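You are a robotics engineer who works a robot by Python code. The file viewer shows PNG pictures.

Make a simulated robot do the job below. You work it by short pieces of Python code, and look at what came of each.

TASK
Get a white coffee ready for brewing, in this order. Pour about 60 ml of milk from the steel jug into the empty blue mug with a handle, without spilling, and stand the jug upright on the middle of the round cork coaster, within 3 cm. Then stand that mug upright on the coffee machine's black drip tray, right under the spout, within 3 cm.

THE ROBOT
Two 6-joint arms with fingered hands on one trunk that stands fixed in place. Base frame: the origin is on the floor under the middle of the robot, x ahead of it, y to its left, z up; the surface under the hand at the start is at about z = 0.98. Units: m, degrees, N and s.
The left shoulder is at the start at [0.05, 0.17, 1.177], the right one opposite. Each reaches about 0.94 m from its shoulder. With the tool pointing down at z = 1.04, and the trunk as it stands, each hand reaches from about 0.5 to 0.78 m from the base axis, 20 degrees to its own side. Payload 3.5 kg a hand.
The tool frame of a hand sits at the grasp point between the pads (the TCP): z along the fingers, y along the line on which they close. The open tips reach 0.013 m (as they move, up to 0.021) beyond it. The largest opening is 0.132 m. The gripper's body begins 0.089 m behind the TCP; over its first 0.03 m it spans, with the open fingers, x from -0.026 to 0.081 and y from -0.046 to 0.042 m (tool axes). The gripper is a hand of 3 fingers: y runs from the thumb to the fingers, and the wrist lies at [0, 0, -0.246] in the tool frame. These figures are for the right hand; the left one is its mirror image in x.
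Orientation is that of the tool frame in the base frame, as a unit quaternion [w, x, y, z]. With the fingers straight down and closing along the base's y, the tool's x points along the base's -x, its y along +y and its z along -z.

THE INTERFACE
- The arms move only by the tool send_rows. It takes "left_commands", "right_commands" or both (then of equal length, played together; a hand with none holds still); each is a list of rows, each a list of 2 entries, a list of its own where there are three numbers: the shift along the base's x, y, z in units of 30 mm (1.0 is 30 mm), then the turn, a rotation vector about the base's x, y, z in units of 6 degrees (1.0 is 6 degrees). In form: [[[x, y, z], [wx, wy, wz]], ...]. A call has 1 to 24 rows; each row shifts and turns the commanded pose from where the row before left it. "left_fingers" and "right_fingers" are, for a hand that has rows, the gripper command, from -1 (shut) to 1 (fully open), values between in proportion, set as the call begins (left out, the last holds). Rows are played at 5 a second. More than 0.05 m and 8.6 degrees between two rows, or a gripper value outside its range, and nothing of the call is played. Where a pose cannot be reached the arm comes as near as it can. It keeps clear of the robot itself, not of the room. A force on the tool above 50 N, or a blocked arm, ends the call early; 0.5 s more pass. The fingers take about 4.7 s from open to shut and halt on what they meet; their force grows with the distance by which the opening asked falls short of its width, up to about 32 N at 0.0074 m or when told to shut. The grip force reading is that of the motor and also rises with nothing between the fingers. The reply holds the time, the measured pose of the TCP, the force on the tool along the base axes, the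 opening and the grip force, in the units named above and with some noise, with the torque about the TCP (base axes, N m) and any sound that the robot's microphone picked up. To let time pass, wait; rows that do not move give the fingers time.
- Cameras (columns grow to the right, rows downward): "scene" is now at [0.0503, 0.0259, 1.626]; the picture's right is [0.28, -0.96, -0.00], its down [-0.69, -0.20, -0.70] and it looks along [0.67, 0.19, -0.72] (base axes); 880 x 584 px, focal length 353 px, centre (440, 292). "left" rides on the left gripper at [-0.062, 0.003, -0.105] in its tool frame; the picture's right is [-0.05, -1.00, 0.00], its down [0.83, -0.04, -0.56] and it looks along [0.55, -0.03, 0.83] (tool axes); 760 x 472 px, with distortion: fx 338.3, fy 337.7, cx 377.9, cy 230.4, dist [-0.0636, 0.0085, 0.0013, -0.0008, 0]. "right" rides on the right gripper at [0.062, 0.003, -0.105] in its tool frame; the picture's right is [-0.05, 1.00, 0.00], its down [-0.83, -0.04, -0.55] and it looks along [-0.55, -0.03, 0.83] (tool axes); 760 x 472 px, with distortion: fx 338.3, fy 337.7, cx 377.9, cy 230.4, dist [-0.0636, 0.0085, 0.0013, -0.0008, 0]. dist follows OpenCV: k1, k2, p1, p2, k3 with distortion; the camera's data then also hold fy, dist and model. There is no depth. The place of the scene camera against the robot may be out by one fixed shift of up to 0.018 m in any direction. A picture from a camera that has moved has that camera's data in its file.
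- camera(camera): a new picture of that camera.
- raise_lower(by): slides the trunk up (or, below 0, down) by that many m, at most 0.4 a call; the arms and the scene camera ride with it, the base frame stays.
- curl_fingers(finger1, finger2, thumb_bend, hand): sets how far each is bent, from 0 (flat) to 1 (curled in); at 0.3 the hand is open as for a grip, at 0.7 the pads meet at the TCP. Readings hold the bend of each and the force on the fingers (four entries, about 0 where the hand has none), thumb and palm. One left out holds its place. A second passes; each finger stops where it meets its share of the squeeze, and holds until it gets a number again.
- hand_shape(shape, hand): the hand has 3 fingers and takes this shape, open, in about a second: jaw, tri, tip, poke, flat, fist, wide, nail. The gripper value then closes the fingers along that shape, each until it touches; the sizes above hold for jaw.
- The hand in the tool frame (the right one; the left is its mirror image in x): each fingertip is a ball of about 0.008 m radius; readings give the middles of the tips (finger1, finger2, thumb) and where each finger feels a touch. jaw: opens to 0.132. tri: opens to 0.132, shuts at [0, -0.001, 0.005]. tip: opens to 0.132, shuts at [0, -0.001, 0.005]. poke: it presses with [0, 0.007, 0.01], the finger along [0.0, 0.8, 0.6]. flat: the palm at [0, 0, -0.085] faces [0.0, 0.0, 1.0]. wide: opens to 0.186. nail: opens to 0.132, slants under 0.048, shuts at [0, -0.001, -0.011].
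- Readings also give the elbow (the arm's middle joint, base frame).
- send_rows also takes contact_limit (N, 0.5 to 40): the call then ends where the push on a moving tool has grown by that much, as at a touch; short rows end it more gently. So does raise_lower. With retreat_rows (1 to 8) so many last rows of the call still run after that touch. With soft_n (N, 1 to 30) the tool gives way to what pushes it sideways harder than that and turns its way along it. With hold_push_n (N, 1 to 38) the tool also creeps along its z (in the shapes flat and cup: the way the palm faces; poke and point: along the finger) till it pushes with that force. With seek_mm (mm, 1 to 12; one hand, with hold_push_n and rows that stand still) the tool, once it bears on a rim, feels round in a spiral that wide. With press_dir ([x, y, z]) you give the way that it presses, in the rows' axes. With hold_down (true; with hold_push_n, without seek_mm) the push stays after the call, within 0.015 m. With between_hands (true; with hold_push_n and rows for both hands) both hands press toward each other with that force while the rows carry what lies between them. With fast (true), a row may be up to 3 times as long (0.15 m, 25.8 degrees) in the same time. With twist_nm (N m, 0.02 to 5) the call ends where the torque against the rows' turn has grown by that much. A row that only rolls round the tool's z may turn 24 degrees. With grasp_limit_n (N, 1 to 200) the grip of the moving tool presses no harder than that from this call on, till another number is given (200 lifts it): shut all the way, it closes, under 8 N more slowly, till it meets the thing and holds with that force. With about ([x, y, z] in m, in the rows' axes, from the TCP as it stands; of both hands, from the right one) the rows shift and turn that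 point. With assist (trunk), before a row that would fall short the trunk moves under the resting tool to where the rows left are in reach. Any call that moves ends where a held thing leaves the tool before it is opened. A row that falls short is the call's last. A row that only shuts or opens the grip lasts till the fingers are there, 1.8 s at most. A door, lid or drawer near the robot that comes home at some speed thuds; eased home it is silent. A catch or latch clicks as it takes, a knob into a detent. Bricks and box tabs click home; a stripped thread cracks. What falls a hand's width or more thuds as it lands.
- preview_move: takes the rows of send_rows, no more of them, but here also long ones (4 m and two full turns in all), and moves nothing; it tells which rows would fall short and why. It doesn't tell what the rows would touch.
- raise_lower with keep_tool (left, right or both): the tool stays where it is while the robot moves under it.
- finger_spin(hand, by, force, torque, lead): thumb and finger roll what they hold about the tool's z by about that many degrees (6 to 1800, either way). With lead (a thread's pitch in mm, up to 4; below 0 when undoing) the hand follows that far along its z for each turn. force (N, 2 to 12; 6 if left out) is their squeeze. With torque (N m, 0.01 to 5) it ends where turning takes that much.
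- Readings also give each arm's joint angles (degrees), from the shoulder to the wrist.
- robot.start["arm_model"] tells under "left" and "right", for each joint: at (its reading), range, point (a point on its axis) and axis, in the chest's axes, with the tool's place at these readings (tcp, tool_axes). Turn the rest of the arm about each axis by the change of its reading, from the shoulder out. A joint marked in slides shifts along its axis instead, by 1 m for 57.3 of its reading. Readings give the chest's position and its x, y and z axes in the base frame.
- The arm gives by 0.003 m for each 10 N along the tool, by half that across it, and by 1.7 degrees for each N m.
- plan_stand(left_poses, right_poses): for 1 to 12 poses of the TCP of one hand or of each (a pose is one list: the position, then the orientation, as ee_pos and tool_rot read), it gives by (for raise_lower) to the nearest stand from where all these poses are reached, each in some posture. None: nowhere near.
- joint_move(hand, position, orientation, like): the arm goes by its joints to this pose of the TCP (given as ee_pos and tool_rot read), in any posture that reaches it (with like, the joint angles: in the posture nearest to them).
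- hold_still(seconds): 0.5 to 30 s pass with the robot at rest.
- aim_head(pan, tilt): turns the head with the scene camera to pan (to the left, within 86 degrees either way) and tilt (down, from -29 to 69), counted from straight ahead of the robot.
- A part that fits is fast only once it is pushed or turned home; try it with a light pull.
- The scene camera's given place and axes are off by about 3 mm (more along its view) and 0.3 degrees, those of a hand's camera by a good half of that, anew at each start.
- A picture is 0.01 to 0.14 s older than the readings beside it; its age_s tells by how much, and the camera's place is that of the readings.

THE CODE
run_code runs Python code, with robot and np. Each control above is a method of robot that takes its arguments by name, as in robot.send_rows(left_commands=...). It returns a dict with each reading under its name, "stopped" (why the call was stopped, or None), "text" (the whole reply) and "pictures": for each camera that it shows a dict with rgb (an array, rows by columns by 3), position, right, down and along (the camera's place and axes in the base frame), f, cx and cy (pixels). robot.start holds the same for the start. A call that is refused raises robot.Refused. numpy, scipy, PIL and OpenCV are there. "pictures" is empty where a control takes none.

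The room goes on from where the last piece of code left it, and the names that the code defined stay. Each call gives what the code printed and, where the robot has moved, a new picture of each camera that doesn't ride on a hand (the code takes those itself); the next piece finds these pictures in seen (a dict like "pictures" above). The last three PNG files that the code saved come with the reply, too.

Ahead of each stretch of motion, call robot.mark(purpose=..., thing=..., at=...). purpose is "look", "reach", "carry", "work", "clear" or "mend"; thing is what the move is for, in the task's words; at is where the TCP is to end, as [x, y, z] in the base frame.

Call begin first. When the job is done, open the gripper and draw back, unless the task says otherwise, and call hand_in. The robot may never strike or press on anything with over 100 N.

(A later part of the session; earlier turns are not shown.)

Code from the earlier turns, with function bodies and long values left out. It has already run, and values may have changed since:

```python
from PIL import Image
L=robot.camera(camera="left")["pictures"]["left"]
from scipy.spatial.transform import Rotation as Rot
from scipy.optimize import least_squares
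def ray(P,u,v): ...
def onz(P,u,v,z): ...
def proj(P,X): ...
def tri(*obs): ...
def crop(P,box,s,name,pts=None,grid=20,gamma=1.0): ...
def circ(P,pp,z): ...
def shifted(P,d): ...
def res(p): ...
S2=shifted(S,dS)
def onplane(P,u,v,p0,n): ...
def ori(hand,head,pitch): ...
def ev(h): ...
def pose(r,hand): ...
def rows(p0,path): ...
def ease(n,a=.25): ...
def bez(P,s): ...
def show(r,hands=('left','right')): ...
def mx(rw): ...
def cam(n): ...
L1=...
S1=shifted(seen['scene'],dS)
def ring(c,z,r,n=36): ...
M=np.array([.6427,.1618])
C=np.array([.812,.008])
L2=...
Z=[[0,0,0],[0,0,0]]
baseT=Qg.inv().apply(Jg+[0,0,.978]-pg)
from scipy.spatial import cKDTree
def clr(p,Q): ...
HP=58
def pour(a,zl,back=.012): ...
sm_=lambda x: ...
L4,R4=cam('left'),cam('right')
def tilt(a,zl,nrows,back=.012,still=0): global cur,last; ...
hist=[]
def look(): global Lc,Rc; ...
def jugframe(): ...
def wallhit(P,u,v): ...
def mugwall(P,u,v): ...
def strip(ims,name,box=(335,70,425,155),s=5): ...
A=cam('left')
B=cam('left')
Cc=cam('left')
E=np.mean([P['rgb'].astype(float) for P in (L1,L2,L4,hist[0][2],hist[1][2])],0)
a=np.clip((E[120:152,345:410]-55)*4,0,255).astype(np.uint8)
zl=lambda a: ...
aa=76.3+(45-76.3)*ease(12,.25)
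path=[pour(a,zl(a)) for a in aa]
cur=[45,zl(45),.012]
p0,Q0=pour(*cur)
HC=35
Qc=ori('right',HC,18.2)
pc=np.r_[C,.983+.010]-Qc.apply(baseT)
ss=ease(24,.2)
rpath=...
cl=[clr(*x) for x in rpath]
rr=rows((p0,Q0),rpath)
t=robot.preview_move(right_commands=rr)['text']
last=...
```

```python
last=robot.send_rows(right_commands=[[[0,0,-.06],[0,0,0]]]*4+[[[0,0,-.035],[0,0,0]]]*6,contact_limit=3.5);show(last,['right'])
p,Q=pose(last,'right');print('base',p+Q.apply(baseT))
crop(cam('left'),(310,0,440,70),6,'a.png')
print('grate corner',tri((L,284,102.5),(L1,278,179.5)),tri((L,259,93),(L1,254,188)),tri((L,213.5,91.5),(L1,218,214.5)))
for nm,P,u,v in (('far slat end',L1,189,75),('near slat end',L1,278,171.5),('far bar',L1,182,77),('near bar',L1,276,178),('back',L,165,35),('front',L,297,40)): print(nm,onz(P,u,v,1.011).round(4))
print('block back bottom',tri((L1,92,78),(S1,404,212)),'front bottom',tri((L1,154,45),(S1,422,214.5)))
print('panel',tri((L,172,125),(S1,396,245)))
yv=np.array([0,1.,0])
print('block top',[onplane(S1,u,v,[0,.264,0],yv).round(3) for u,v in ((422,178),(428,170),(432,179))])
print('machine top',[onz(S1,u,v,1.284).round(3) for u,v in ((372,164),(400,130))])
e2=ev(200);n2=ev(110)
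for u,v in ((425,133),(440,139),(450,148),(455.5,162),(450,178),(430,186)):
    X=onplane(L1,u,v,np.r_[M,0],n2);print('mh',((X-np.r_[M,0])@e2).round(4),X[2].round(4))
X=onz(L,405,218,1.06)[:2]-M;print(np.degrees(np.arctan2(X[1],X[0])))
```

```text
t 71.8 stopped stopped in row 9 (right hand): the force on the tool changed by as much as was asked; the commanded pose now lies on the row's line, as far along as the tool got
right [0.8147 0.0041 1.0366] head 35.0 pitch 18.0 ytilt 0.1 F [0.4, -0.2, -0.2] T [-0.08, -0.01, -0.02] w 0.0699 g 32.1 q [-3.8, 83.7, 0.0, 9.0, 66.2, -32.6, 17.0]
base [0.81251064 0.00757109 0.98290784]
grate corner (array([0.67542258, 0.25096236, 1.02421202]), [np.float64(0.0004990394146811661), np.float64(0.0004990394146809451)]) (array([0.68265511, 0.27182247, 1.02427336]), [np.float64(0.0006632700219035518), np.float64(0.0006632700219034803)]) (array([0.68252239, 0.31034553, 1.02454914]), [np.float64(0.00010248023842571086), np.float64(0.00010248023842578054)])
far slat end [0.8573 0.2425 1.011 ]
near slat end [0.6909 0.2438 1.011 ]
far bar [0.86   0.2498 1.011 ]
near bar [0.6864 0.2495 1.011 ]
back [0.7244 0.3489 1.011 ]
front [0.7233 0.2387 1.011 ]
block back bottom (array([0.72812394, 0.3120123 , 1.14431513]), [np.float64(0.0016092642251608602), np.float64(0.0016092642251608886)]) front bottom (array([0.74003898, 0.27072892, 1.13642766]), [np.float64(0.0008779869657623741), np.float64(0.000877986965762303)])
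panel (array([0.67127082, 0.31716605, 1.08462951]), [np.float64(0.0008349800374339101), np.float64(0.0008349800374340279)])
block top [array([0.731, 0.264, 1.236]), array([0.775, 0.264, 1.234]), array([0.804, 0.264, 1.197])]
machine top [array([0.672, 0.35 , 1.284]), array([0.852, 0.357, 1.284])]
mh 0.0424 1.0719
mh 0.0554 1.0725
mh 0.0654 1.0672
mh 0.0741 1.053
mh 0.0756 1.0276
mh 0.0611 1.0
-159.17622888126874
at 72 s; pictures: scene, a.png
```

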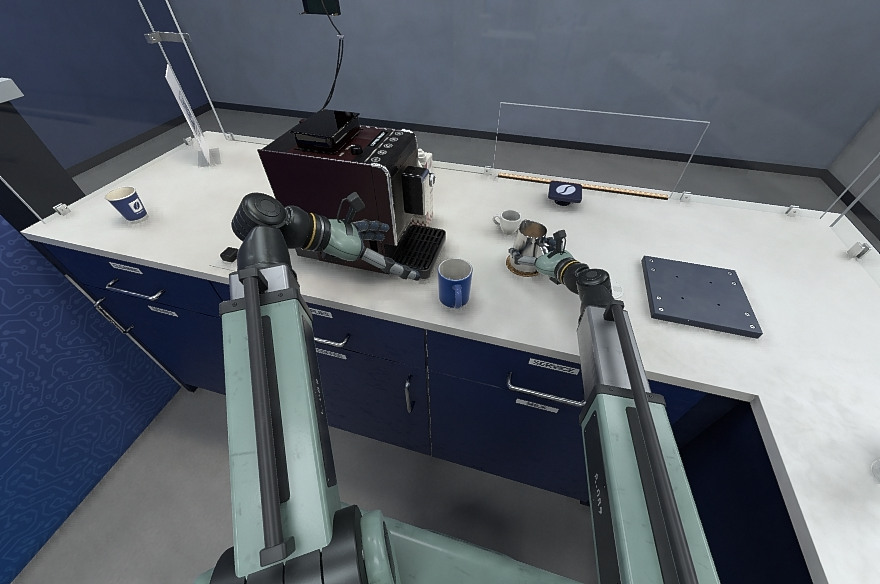

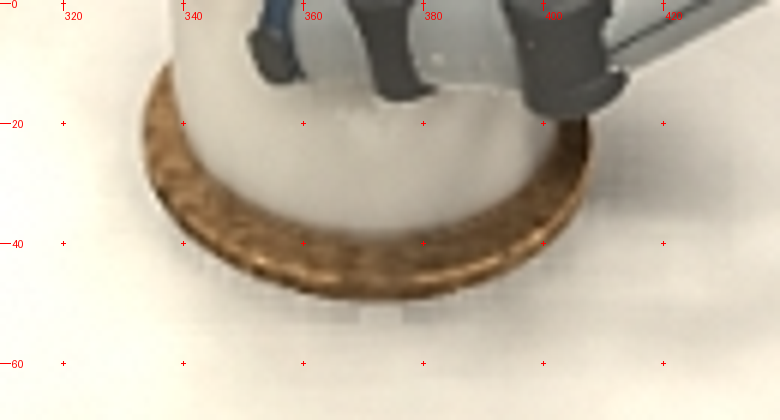

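```python
p0,Q0=pose(last,'right');W=np.array([.688,-.015,1.10])
ss=ease(15,.3)
rpath=[(p0,Q0)]*5+[(bez([p0,[.72,-.062,1.055],W],s),ori('right',35-2*s,18-15*sm_(s))) for s in ss]
rr=rows((p0,Q0),rpath);print(mx(rr))
t=robot.preview_move(right_commands=rr)['text'];print(t)
if 'fall short' not in t:
    robot.mark(purpose='clear',thing='steel jug',at=W.tolist())
    last=robot.send_rows(right_commands=rr,right_fingers=.7);show(last,['right'])
    L6,R6=cam('left'),cam('right')
    Image.fromarray(L6['rgb']).save('a.png');Image.fromarray(R6['rgb']).save('b.png');crop(R6,(0,0,260,190),5,'c.png',gamma=.55,grid=10)
```

```text
(np.float64(0.01788466553746543), np.float64(2.1336305633254296))
every row is in reach
right fingertips at the last pose, as now bent (base frame): [[0.714, -0.045, 1.111], [0.714, -0.048, 1.087], [0.665, 0.027, 1.1]]
t 77.2 stopped None
right [ 0.6884 -0.0155  1.0987] head 32.6 pitch 3.4 ytilt -0.2 F [0.6, 0.0, 0.5] T [0.0, 0.01, 0.02] w 0.1119 g 0.0 q [-2.7, 81.8, 0.0, 0.9, 97.7, -30.3, -10.4]
at 77 s; pictures: scene, a.png, b.png, c.png
```

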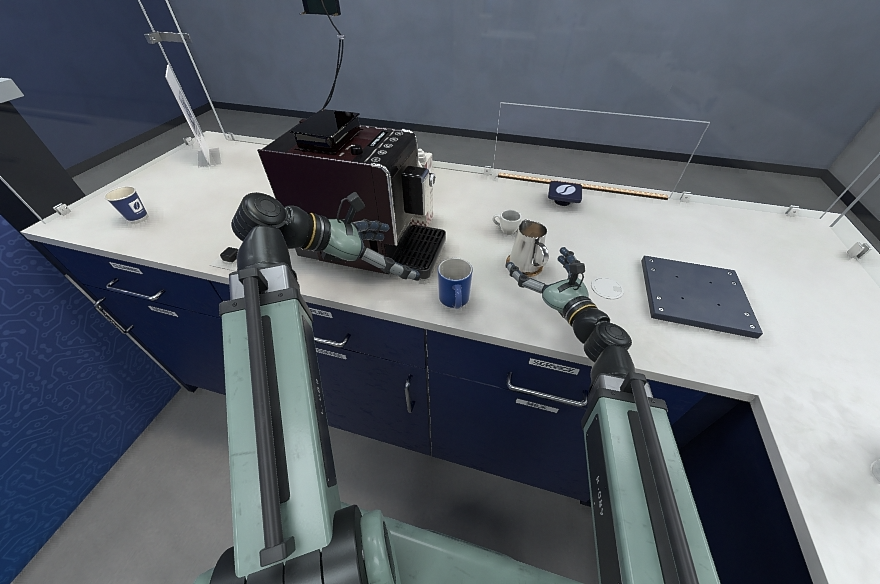

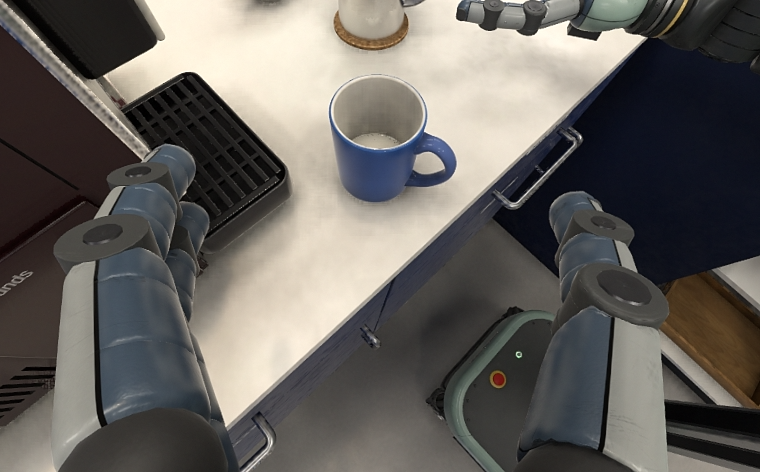

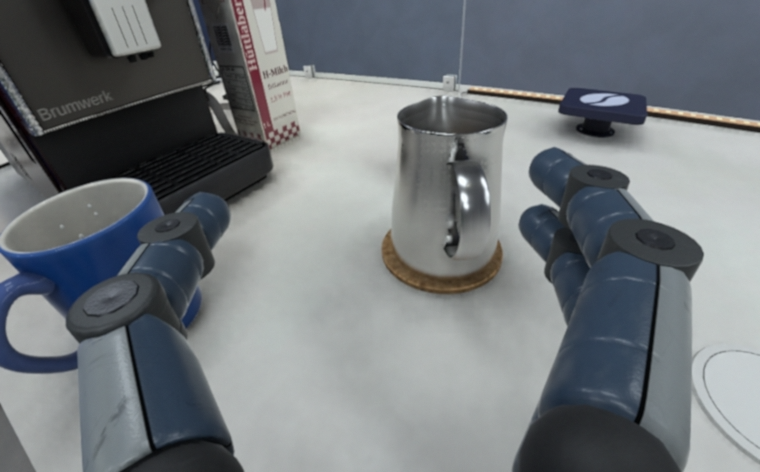

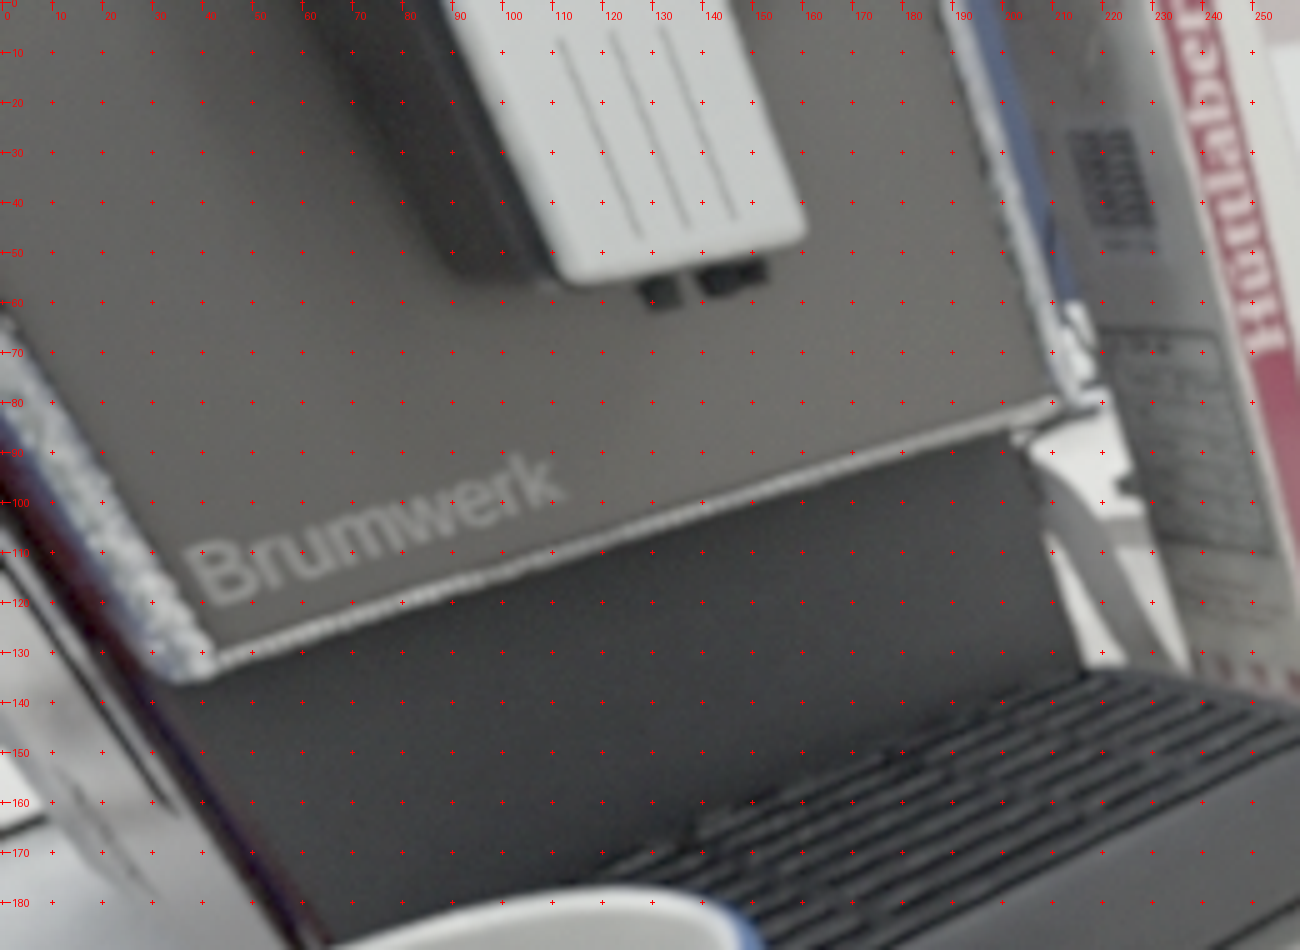

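```python
print('block corner',tri((L,193,26),(L1,163,38),(R6,113,56)))
print('panel corner',tri((L,172,125),(R6,40,134)),tri((S1,396,245),(R6,38,135)))
a_=onplane(R6,112,56.5,[0,.263,0],yv);b_=onplane(R6,161.5,47.5,[0,.263,0],yv);print(a_,b_)
print('panel',onplane(R6,40,134,[0,.317,0],yv),onplane(R6,214,81,[0,.317,0],yv))
for y in (.268,.273,.278,.285,.29): print(y,[onplane(R6,u,v,[0,y,0],yv).round(4) for u,v in ((133,61.5),(144.5,59.5),(150,56.5))])
print('tray',[onz(L1,u,v,1.024).round(4) for u,v in ((189,75),(278,171.5),(182,77),(276,178),(197,75),(282,163))],[onz(L,u,v,1.024).round(4) for u,v in((295,5),(299,85))])
print('panel edge',[onz(L,u,v,1.086).round(4) for u,v in((148,36),(169,118))])
mr6=[(0,243),(18,215),(60,192),(100,179),(128,177),(148,184),(149,200),(120,222),(75,243),(30,254),(8,252)]
print(circ(R6,mr6,1.075))
jr6=[(397,117),(405,127),(430,133),(460,135),(490,130),(508,118),(495,106),(410,105)]
print('jug',circ(R6,jr6,1.093))
```

```text
block corner (array([0.73656612, 0.26380065, 1.13827468]), [np.float64(0.0015529228117926793), np.float64(0.002284418776024025), np.float64(0.002854545165243922)])
panel corner (array([0.67138923, 0.31706259, 1.08677866]), [np.float64(0.00045027983394454617), np.float64(0.00045027983394470007)]) (array([0.6687703 , 0.31520104, 1.08681721]), [np.float64(0.0003764550258553717), np.float64(0.00037645502585560177)])
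[0.73269414 0.263      1.136856  ] [0.77489996 0.263      1.13586728]
panel [0.67096564 0.317      1.08700197] [0.84927121 0.317      1.08597316]
0.268 [array([0.749 , 0.268 , 1.1295]), array([0.7589, 0.268 , 1.129 ]), array([0.7645, 0.268 , 1.1304])]
0.273 [array([0.7511, 0.273 , 1.1289]), array([0.7612, 0.273 , 1.1285]), array([0.7669, 0.273 , 1.1298])]
0.278 [array([0.7532, 0.278 , 1.1284]), array([0.7635, 0.278 , 1.1279]), array([0.7692, 0.278 , 1.1293])]
0.285 [array([0.7562, 0.285 , 1.1276]), array([0.7666, 0.285 , 1.1271]), array([0.7725, 0.285 , 1.1285])]
0.29 [array([0.7583, 0.29  , 1.127 ]), array([0.7689, 0.29  , 1.1266]), array([0.7748, 0.29  , 1.128 ])]
tray [array([0.8413, 0.2451, 1.024 ]), array([0.6825, 0.2463, 1.024 ]), array([0.8439, 0.252 , 1.024 ]), array([0.6783, 0.2518, 1.024 ]), array([0.8354, 0.2389, 1.024 ]), array([0.6874, 0.2382, 1.024 ])] [array([0.7484, 0.236 , 1.024 ]), array([0.6901, 0.2366, 1.024 ])]
panel edge [array([0.7291, 0.3182, 1.086 ]), array([0.6766, 0.3182, 1.086 ])]
(array([0.6407, 0.1594, 0.0394]), np.float64(0.0013))
jug (array([0.8161, 0.0081, 0.0361]), np.float64(0.0009))
at 77 s; pictures: none, as the robot has not moved
```

```python
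mugP=np.concatenate([ring(M,z,.0403,72) for z in np.linspace(.98,1.075,20)]+[[np.r_[M,z]+r_*ev(201)+w*ev(111) for r_,z in ((.045,1.072),(.055,1.072),(.065,1.067),(.074,1.053),(.076,1.04),(.075,1.028)) for w in (-.007,.007)]]);mt=cKDTree(mugP)
fing=[(.064,.005),(.066,-.01),(.068,-.022),(.065,-.04),(.06,-.055),(.045,-.075),(.032,-.09)]
handT=np.array([[0,-y,z] for y,z in fing]+[[x,y,z] for y,z in fing for x in (-.012,.012)]+[[x,y,-.095] for x in (-.018,0,.018) for y in (-.03,-.015,0,.015,.03)])
p0,Q0=pose(last,'right');Gm=np.r_[M,1.035]-.001*ev(21)
ss=ease(24,.2)
ctrl=[p0,[.655,.06,1.125],np.r_[M,1.165]-.03*ev(21)+.012*ev(111),np.r_[M,1.075]-.02*ev(21)+.002*ev(111),Gm]
rpath=[(bez(ctrl,s),ori('right',32.6-11.6*sm_(s/.7),3.4+14.6*sm_(s/.4))) for s in ss]
print([round(mt.query(p+Q.apply(handT))[0].min()-.01,3) for p,Q in rpath])
rr=rows((p0,Q0),rpath);print(mx(rr))
print(robot.preview_move(right_commands=rr)['text'])
crop(R6,(130,110,290,220),7,'c.png',gamma=.5,grid=10,pts=proj(R6,[[x,.237,1.024] for x in np.arange(.70,.85,.01)]))
```

```text
[np.float64(0.073), np.float64(0.069), np.float64(0.062), np.float64(0.052), np.float64(0.043), np.float64(0.037), np.float64(0.036), np.float64(0.039), np.float64(0.041), np.float64(0.041), np.float64(0.038), np.float64(0.034), np.float64(0.029), np.float64(0.024), np.float64(0.02), np.float64(0.016), np.float64(0.014), np.float64(0.014), np.float64(0.013), np.float64(0.013), np.float64(0.013), np.float64(0.014), np.float64(0.013), np.float64(0.012)]
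(np.float64(0.01851764244649289), np.float64(3.0260770101903063))
right hand would fall short: row 5, 6, 7, 8, 9, 10, 11 (row 5: joint 3 at its end (1 is at the shoulder); short by 0.014 m and 2.0 degrees; another posture of the arm reaches the last pose; with assist the robot looks for a place from which the rows are in reach)
right fingertips at the last pose, as now bent (base frame): [[0.672, 0.105, 1.046], [0.665, 0.102, 1.023], [0.621, 0.223, 1.035]]
at 77 s; pictures: scene, c.png
```

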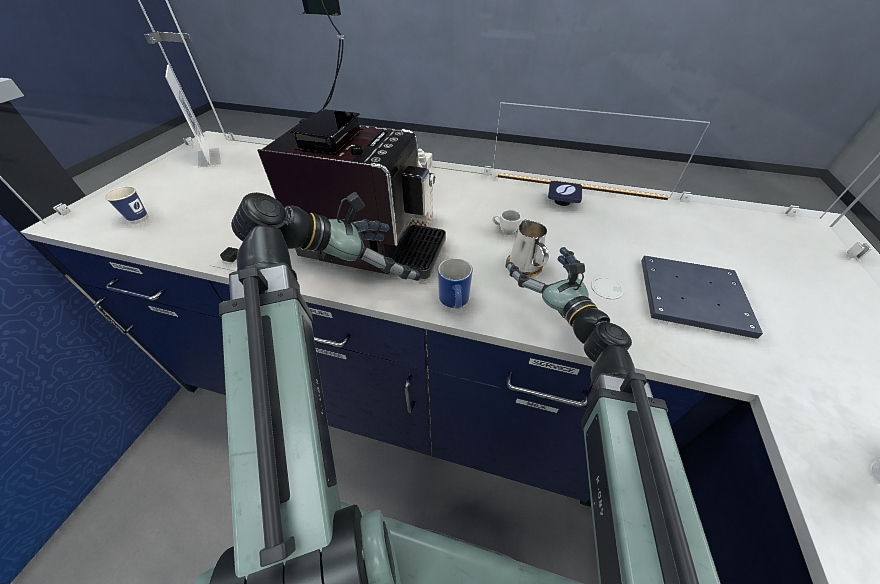

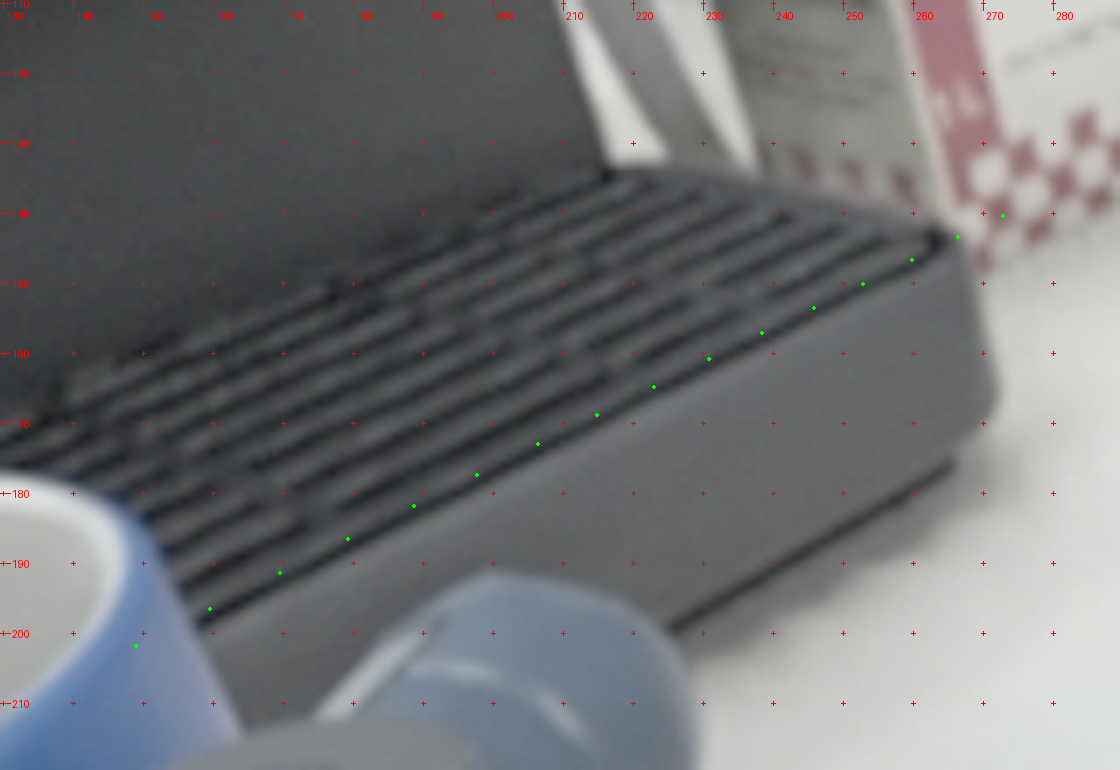

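```python
ctrl=[p0,[.69,.06,1.125],np.r_[M,1.165]-.012*ev(21)+.014*ev(111),np.r_[M,1.075]-.02*ev(21)+.002*ev(111),Gm]
rpath=[(bez(ctrl,s),ori('right',32.6-11.6*sm_(s/.7),3.4+14.6*sm_(s/.4))) for s in ss]
cl=[round(mt.query(p+Q.apply(handT))[0].min()-.01,3) for p,Q in rpath];print(min(cl))
rr=rows((p0,Q0),rpath)
t=robot.preview_move(right_commands=rr)['text'];print(t)
if 'fall short' not in t and min(cl)>.009:
    robot.mark(purpose='reach',thing='blue mug',at=Gm.tolist())
    last=robot.send_rows(right_commands=rr);show(last,['right']);print(last['right_finger forces'])
    L7,R7=cam('left'),cam('right')
    crop(L7,(280,20,560,240),4,'a.png');Image.fromarray(R7['rgb']).save('b.png')
```

```text
0.012
every row is in reach
right fingertips at the last pose, as now bent (base frame): [[0.672, 0.105, 1.046], [0.665, 0.102, 1.023], [0.621, 0.223, 1.035]]
t 82.3 stopped None
right [0.6402 0.16   1.0376] head 21.0 pitch 17.4 ytilt 0.0 F [-0.6, 0.8, 0.3] T [-0.03, 0.01, 0.01] w 0.1119 g 0.0 q [-33.5, 81.7, 0.0, 1.8, -52.0, -15.2, 144.8]
[0.0, 0.0, 0.0, 0.0, 0.0, 0.0]
at 82 s; pictures: scene, a.png, b.png
```

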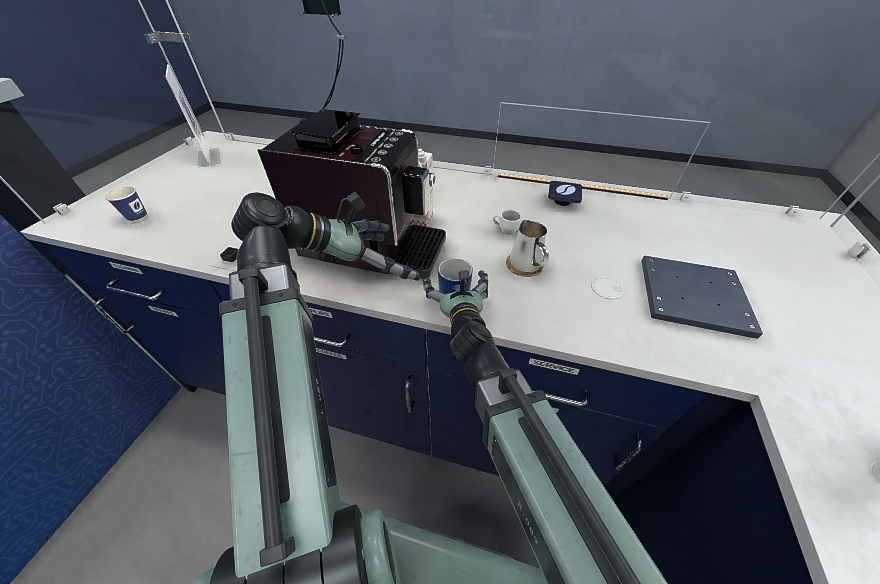

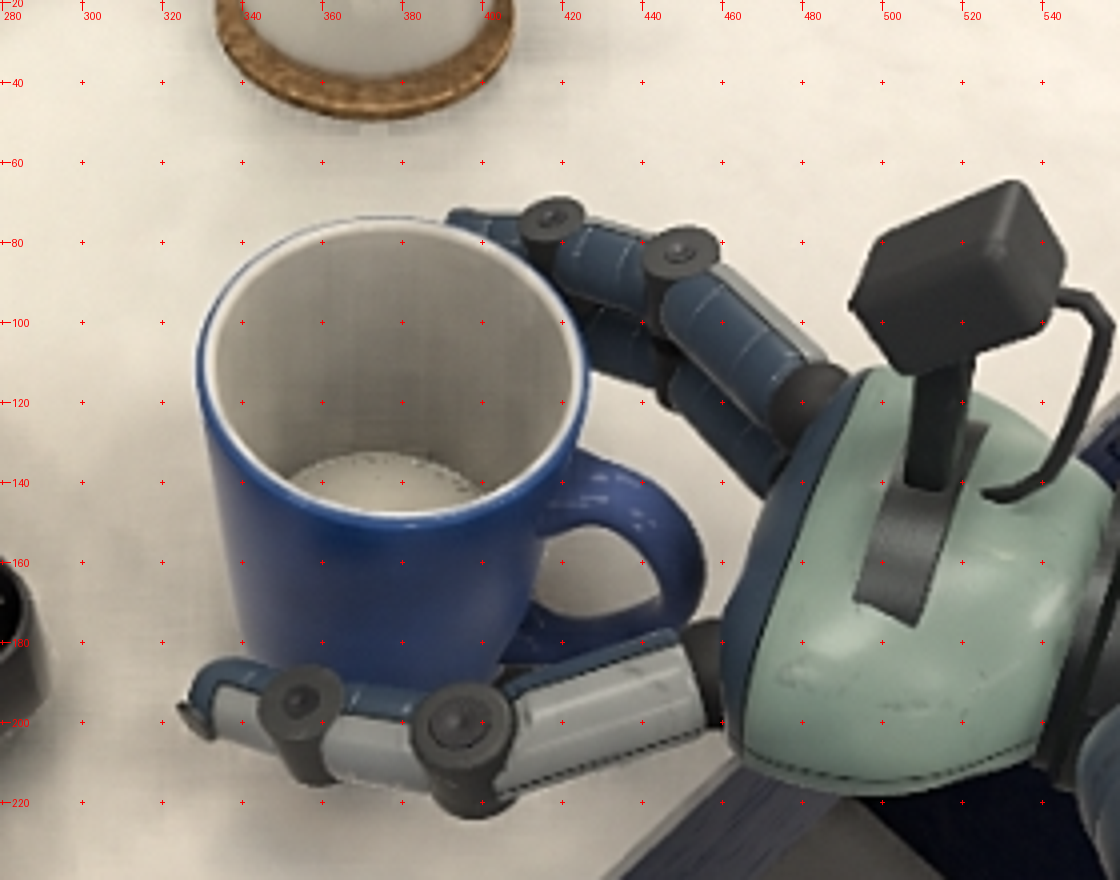

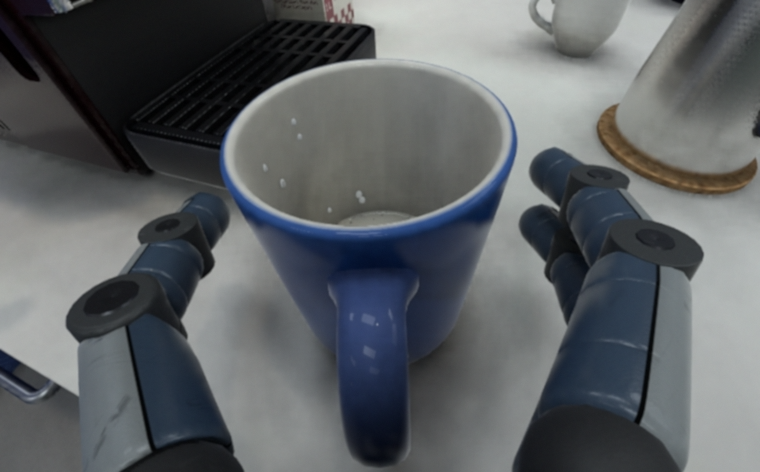

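```python
last=robot.send_rows(right_commands=[[(ev(21)*.035).tolist(),[0,0,0]]]*2+[Z]*7,right_fingers=-1);show(last,['right']);print(last['right_finger forces'],last['right_fingertips'],last['right_touch'],last['right_mean force'])
L8,R8=cam('left'),cam('right');pm,Qm=pose(last,'right')
crop(R8,(110,0,390,190),5,'a.png',gamma=.5,grid=10,pts=proj(R8,[[.6754,.251,1.0242],[.6827,.2718,1.0243],[.6825,.3103,1.0245]]+[[x,.237,1.024] for x in np.arange(.70,.85,.01)]))
crop(R8,(200,40,540,260),4,'b.png',pts=proj(R8,ring(M,1.075,.040)))
crop(L8,(310,60,470,210),6,'c.png',pts=proj(L8,ring(M,1.075,.04)),grid=10)
```

```text
t 84.6 stopped None
right [0.6439 0.1612 1.0359] head 21.1 pitch 17.5 ytilt -0.1 F [0.5, 0.1, -0.1] T [-0.01, 0.05, -0.02] w 0.0684 g 32.4 q [-33.4, 81.7, 0.0, 1.9, -51.6, -15.1, 144.5]
[13.3, 13.1, 0.0, 0.1, 27.4, 0.1] [[0.0115, 0.0416, 0.0049], [-0.0119, 0.0418, 0.0045], [-0.0006, -0.0451, 0.0042]] [[0.0104, 0.037, 0.0036], [-0.0113, 0.0366, 0.0054], [-0.0011, -0.0386, 0.0045]] [0.29, -0.01, -0.17]
at 85 s; pictures: scene, a.png, b.png, c.png
```

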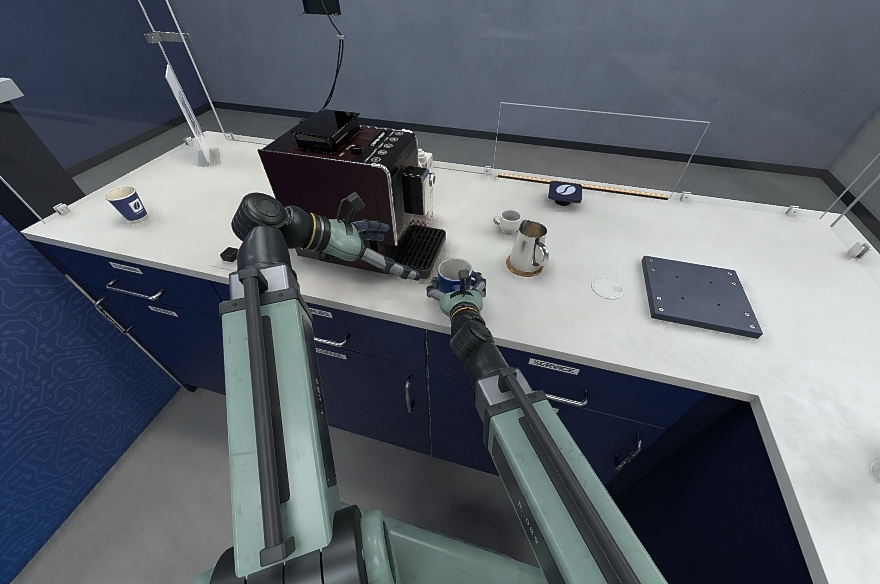

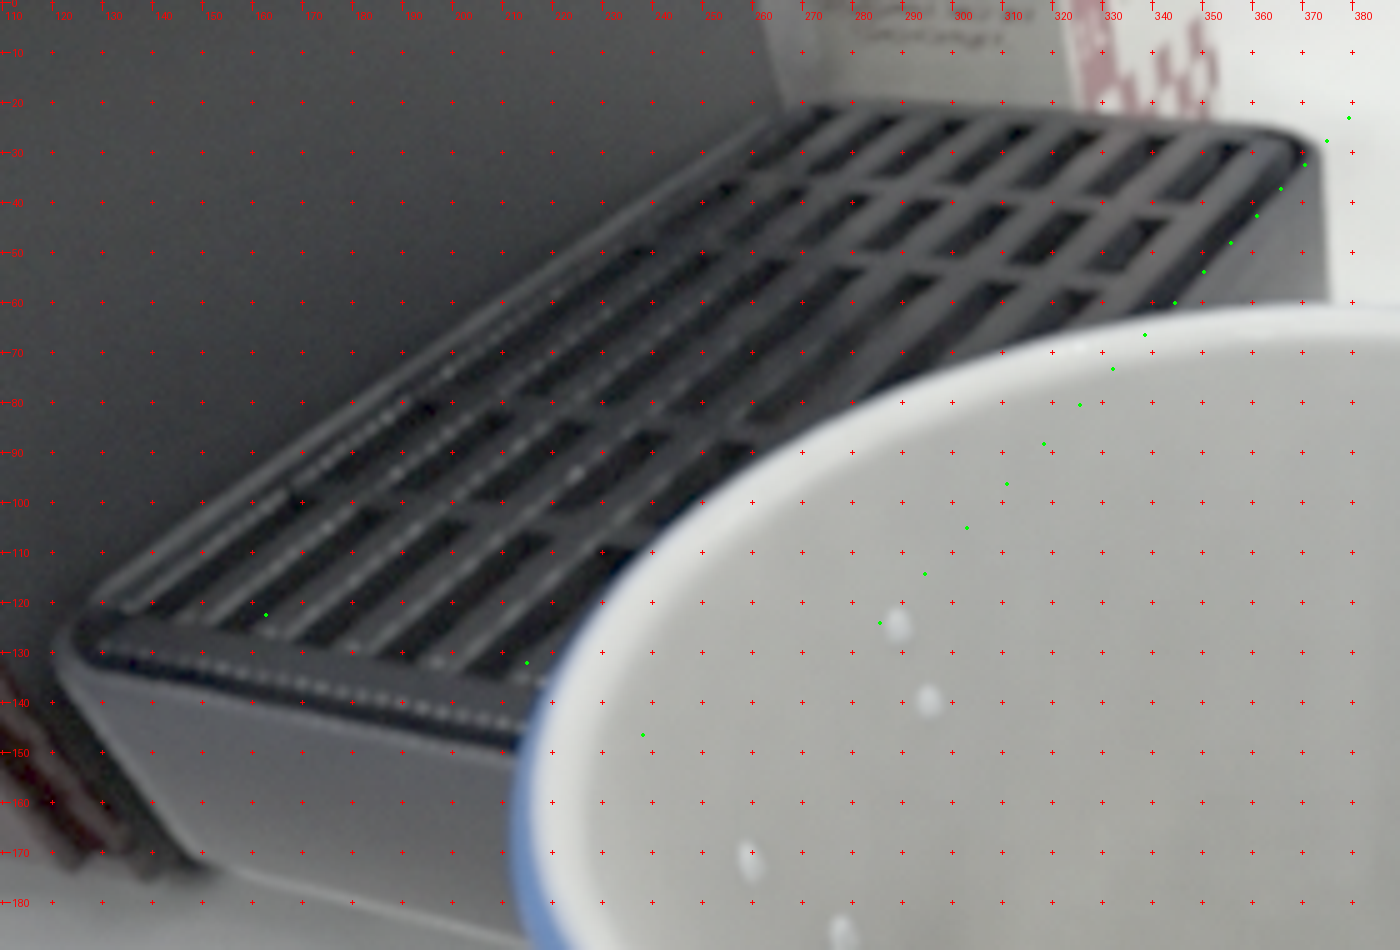

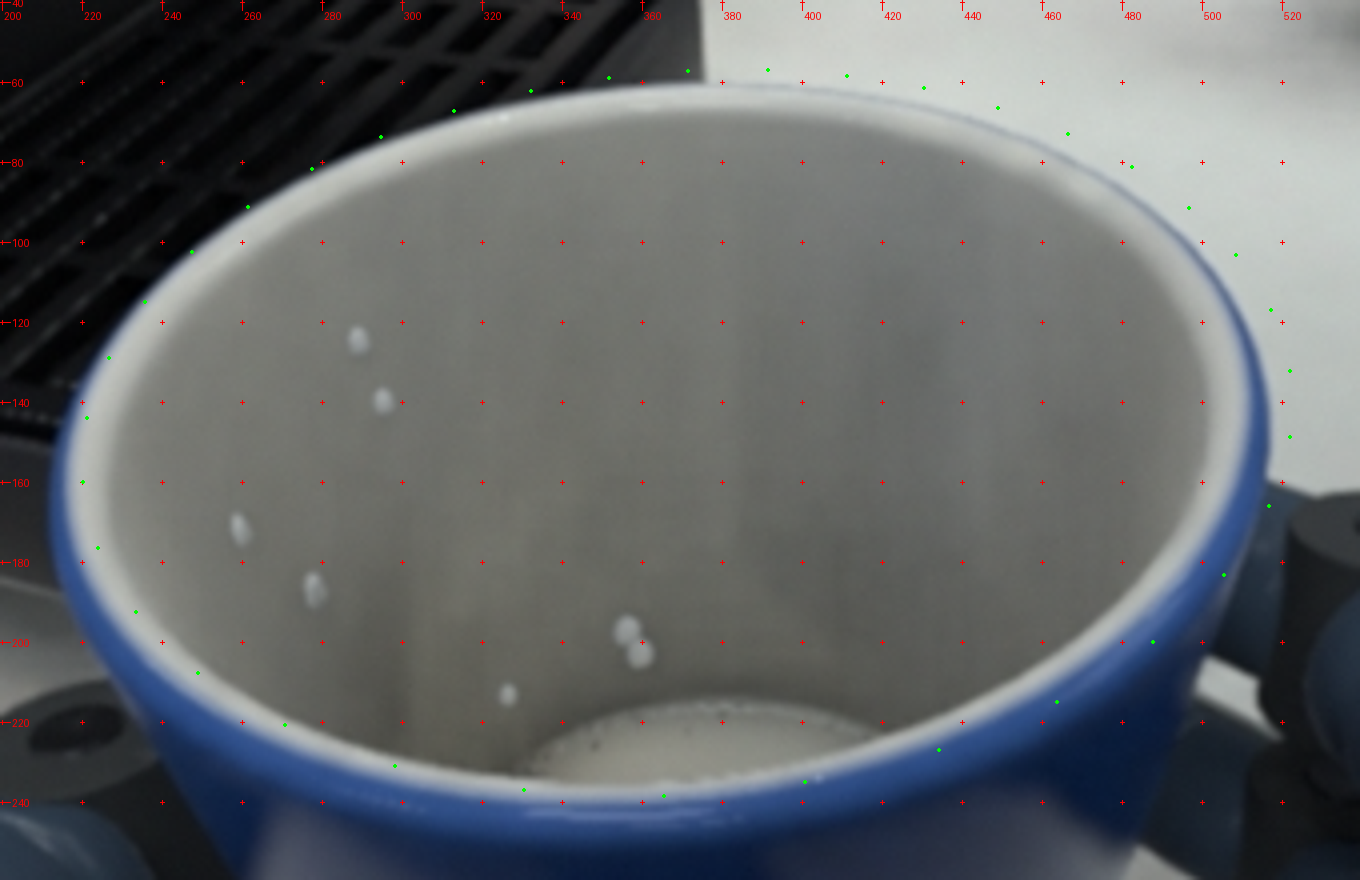

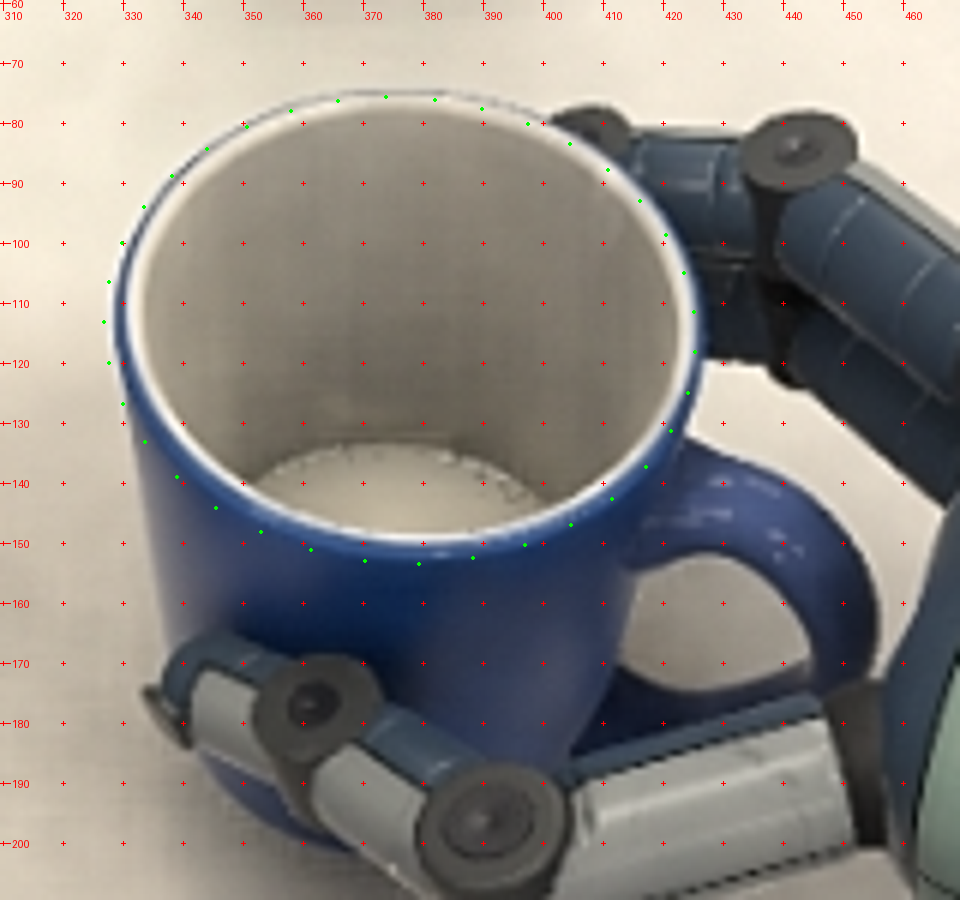

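```python
Mg=np.array([.642,.1628]);mbT=Qm.inv().apply(np.r_[Mg,.979]-pm)
def mugpose(xy,lift,head):
    Q=Rot.from_euler('z',head-21.1,degrees=True)*Qm
    return np.r_[xy,.979+lift]-Q.apply(mbT),Q
ss=ease(20,.25)
path=[]
for s in ss:
    b=bez([[*Mg,0],[*Mg,.045],[.70,.155,.052],[.729,.190,.0495]],s);path.append(mugpose(b[:2],b[2],21.1+(68-21.1)*sm_((s-.08)/.92)))
rr=rows((pm,Qm),path);print(mx(rr))
t=robot.preview_move(right_commands=rows((pm,Qm),path+[mugpose([.76,.272],.045,68)]))['text'];print(t)
if 'fall short' not in t:
    robot.mark(purpose='carry',thing='blue mug to the drip tray',at=mugpose([.76,.272],.045,68)[0].tolist())
    last=robot.send_rows(right_commands=rr+[Z]*2);show(last,['right'])
    p,Q=pose(last,'right');print('mug base',p+Q.apply(mbT),(Q*Qm.inv()).apply([0,0,1]))
    L9,R9=cam('left'),cam('right')
    crop(L9,(60,0,460,240),3,'a.png',gamma=.7);Image.fromarray((255*(R9['rgb']/255.)**.65).astype(np.uint8)).resize((1520,944),Image.BICUBIC).save('b.png')
```

```text
(np.float64(0.008503845562222927), np.float64(5.087832449034881))
every row is in reach
right fingertips at the last pose, as now bent (base frame): [[0.803, 0.266, 1.091], [0.801, 0.259, 1.068], [0.721, 0.294, 1.08]]
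t 89.1 stopped None
right [0.7315 0.1901 1.0848] head 67.9 pitch 17.5 ytilt -0.2 F [0.5, -0.2, -2.9] T [0.02, 0.0, -0.02] w 0.0676 g 32.3 q [-13.5, 88.5, 0.0, 10.9, 69.6, -55.7, 10.7]
mug base [0.72896142 0.18985933 1.02790292] [ 1.25062941e-03 -7.97493888e-04  9.99998900e-01]
at 89 s; pictures: scene, a.png, b.png
```

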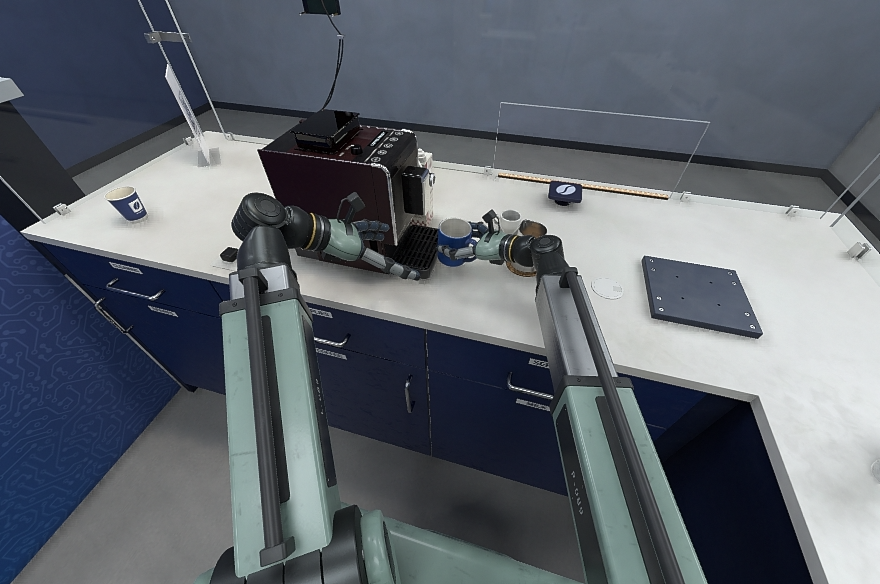

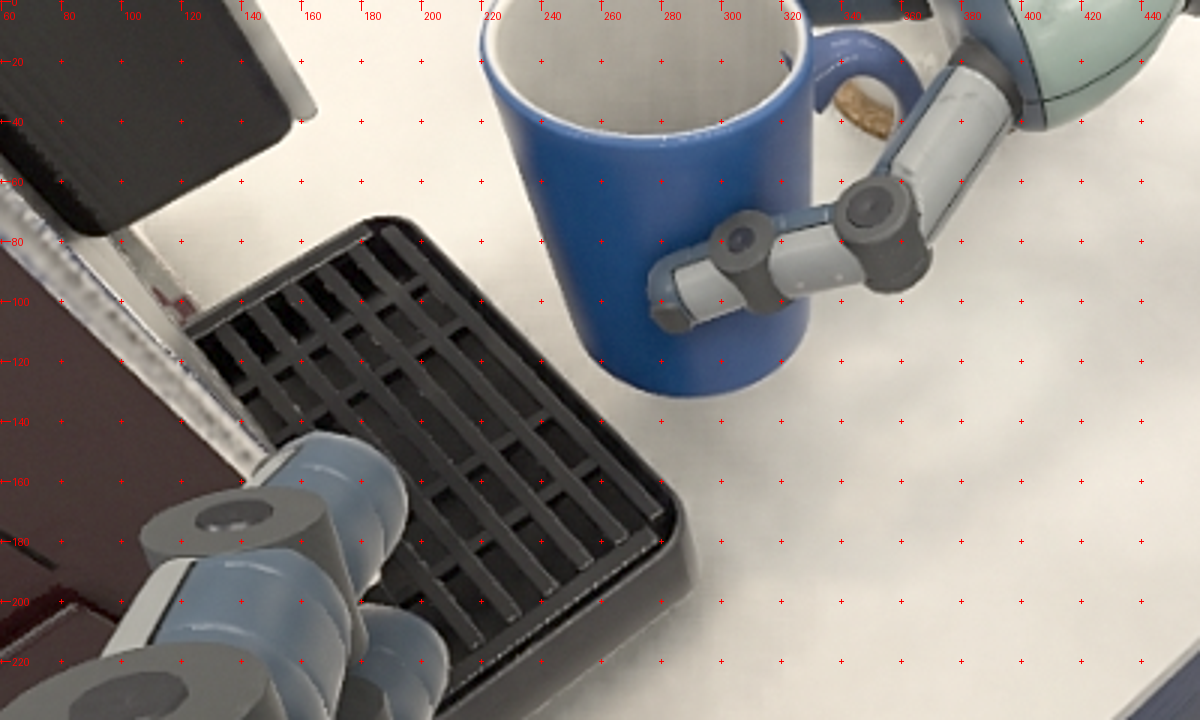

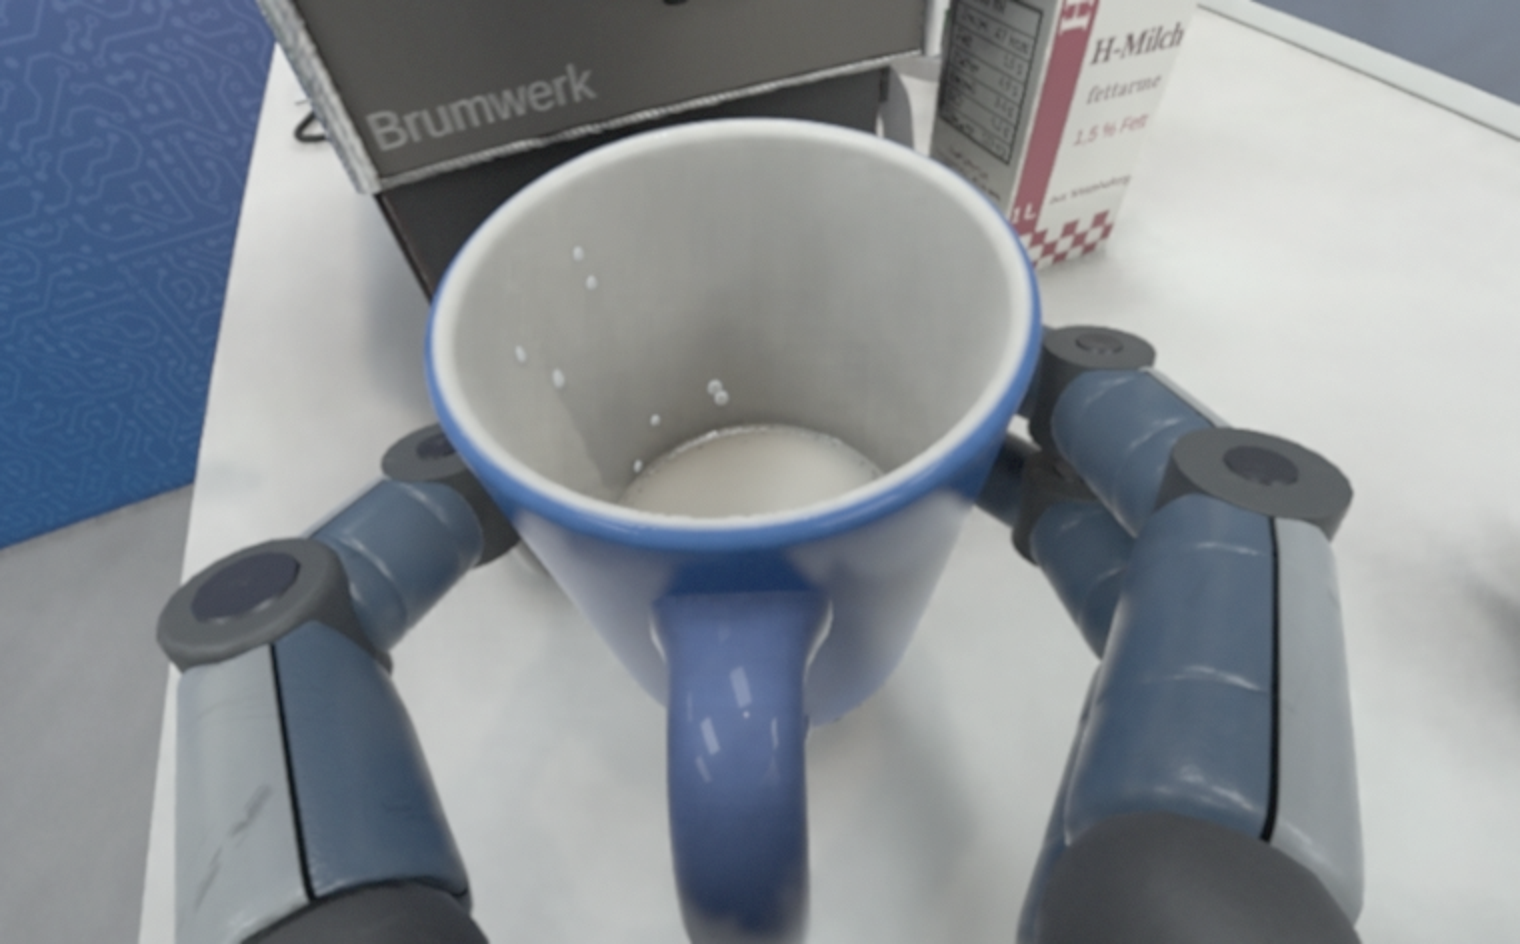

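```python
from scipy.ndimage import map_coordinates,gaussian_filter1d
def rimpts(P,c=(365,155)):
    a=P['rgb'].astype(float);out=[]
    for th in np.radians(np.arange(0,360,6)):
        rr_=np.arange(.62,1.3,.003);u=c[0]+rr_*140*np.cos(th);v=c[1]+rr_*92*np.sin(th)
        gl=map_coordinates(a.mean(2),[v,u],order=1);d=gaussian_filter1d(gl,3,order=1)
        ii=[i for i in range(5,len(d)-5) if d[i]>.55 and d[i]==d[max(0,i-8):i+8].max()]
        if ii: out.append((u[ii[0]],v[ii[0]]))
    return np.array(out)
def fitrim(P,pp,c0,r=.0365):
    def f(x):
        nn=np.array([x[3],x[4],1.]);return [np.linalg.norm(onplane(P,u,v,x[:3],nn)-x[:3])-r for u,v in pp]
    s=least_squares(f,[*c0,0,0],loss='cauchy',f_scale=.0003);return s.x,np.median(np.abs(s.fun))
p8,p9=rimpts(R8),rimpts(R9)
x8=fitrim(R8,p8,[*Mg,1.074]);x9=fitrim(R9,p9,[.729,.19,1.123]);x7=fitrim(R7,rimpts(R7,(368,146)),[*M,1.074])
for x,h_ in ((x7,21),(x8,21),(x9,68)): print(x[0].round(4),x[1],'fwd,left tilt',np.degrees([x[0][3:]@ev(h_)[:2],x[0][3:]@ev(h_+90)[:2]]).round(2))
print('nozzle',tri((R9,338,2.5),(R6,133,61.5)),[onplane(R9,338,2.5,[0,y,0],yv).round(4) for y in (.273,.278,.285,.29)])
crop(R9,(200,0,540,300),4,'b.png',pts=p9)
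crop(L9,(200,0,380,150),6,'a.png',pts=np.r_[proj(L9,ring([.729,.19],1.124,.04)),proj(L9,ring([.729,.19],1.029,.0375))])
print(last['right_finger forces'],last['right_fingertips'],last['right_touch'])
```

```text
[ 6.4020e-01  1.6300e-01  1.0733e+00 -3.0000e-04  8.3000e-03] 8.338681933359182e-05 fwd,left tilt [0.16 0.45]
[ 6.404e-01  1.629e-01  1.074e+00 -8.000e-04  9.400e-03] 0.00012803251739733693 fwd,left tilt [0.15 0.52]
[ 0.7262  0.1853  1.1219 -0.0248 -0.0499] 0.00019094996702597247 fwd,left tilt [-3.18  0.25]
nozzle (array([0.74819643, 0.26719877, 1.12982857]), [np.float64(0.00046856359385139847), np.float64(0.00046856359385143647)]) [array([0.7495, 0.273 , 1.1284]), array([0.751 , 0.278 , 1.1269]), array([0.753 , 0.285 , 1.1248]), array([0.7545, 0.29  , 1.1233])]
[14.7, 16.1, 0.0, 0.0, 32.0, 0.0] [[0.0115, 0.0416, 0.0049], [-0.0119, 0.0418, 0.0045], [0.0, -0.0438, 0.0035]] [[0.0108, 0.0371, 0.0023], [-0.011, 0.0369, 0.005], [-0.0005, -0.0388, 0.0044]]
at 89 s; pictures: b.png, a.png
```

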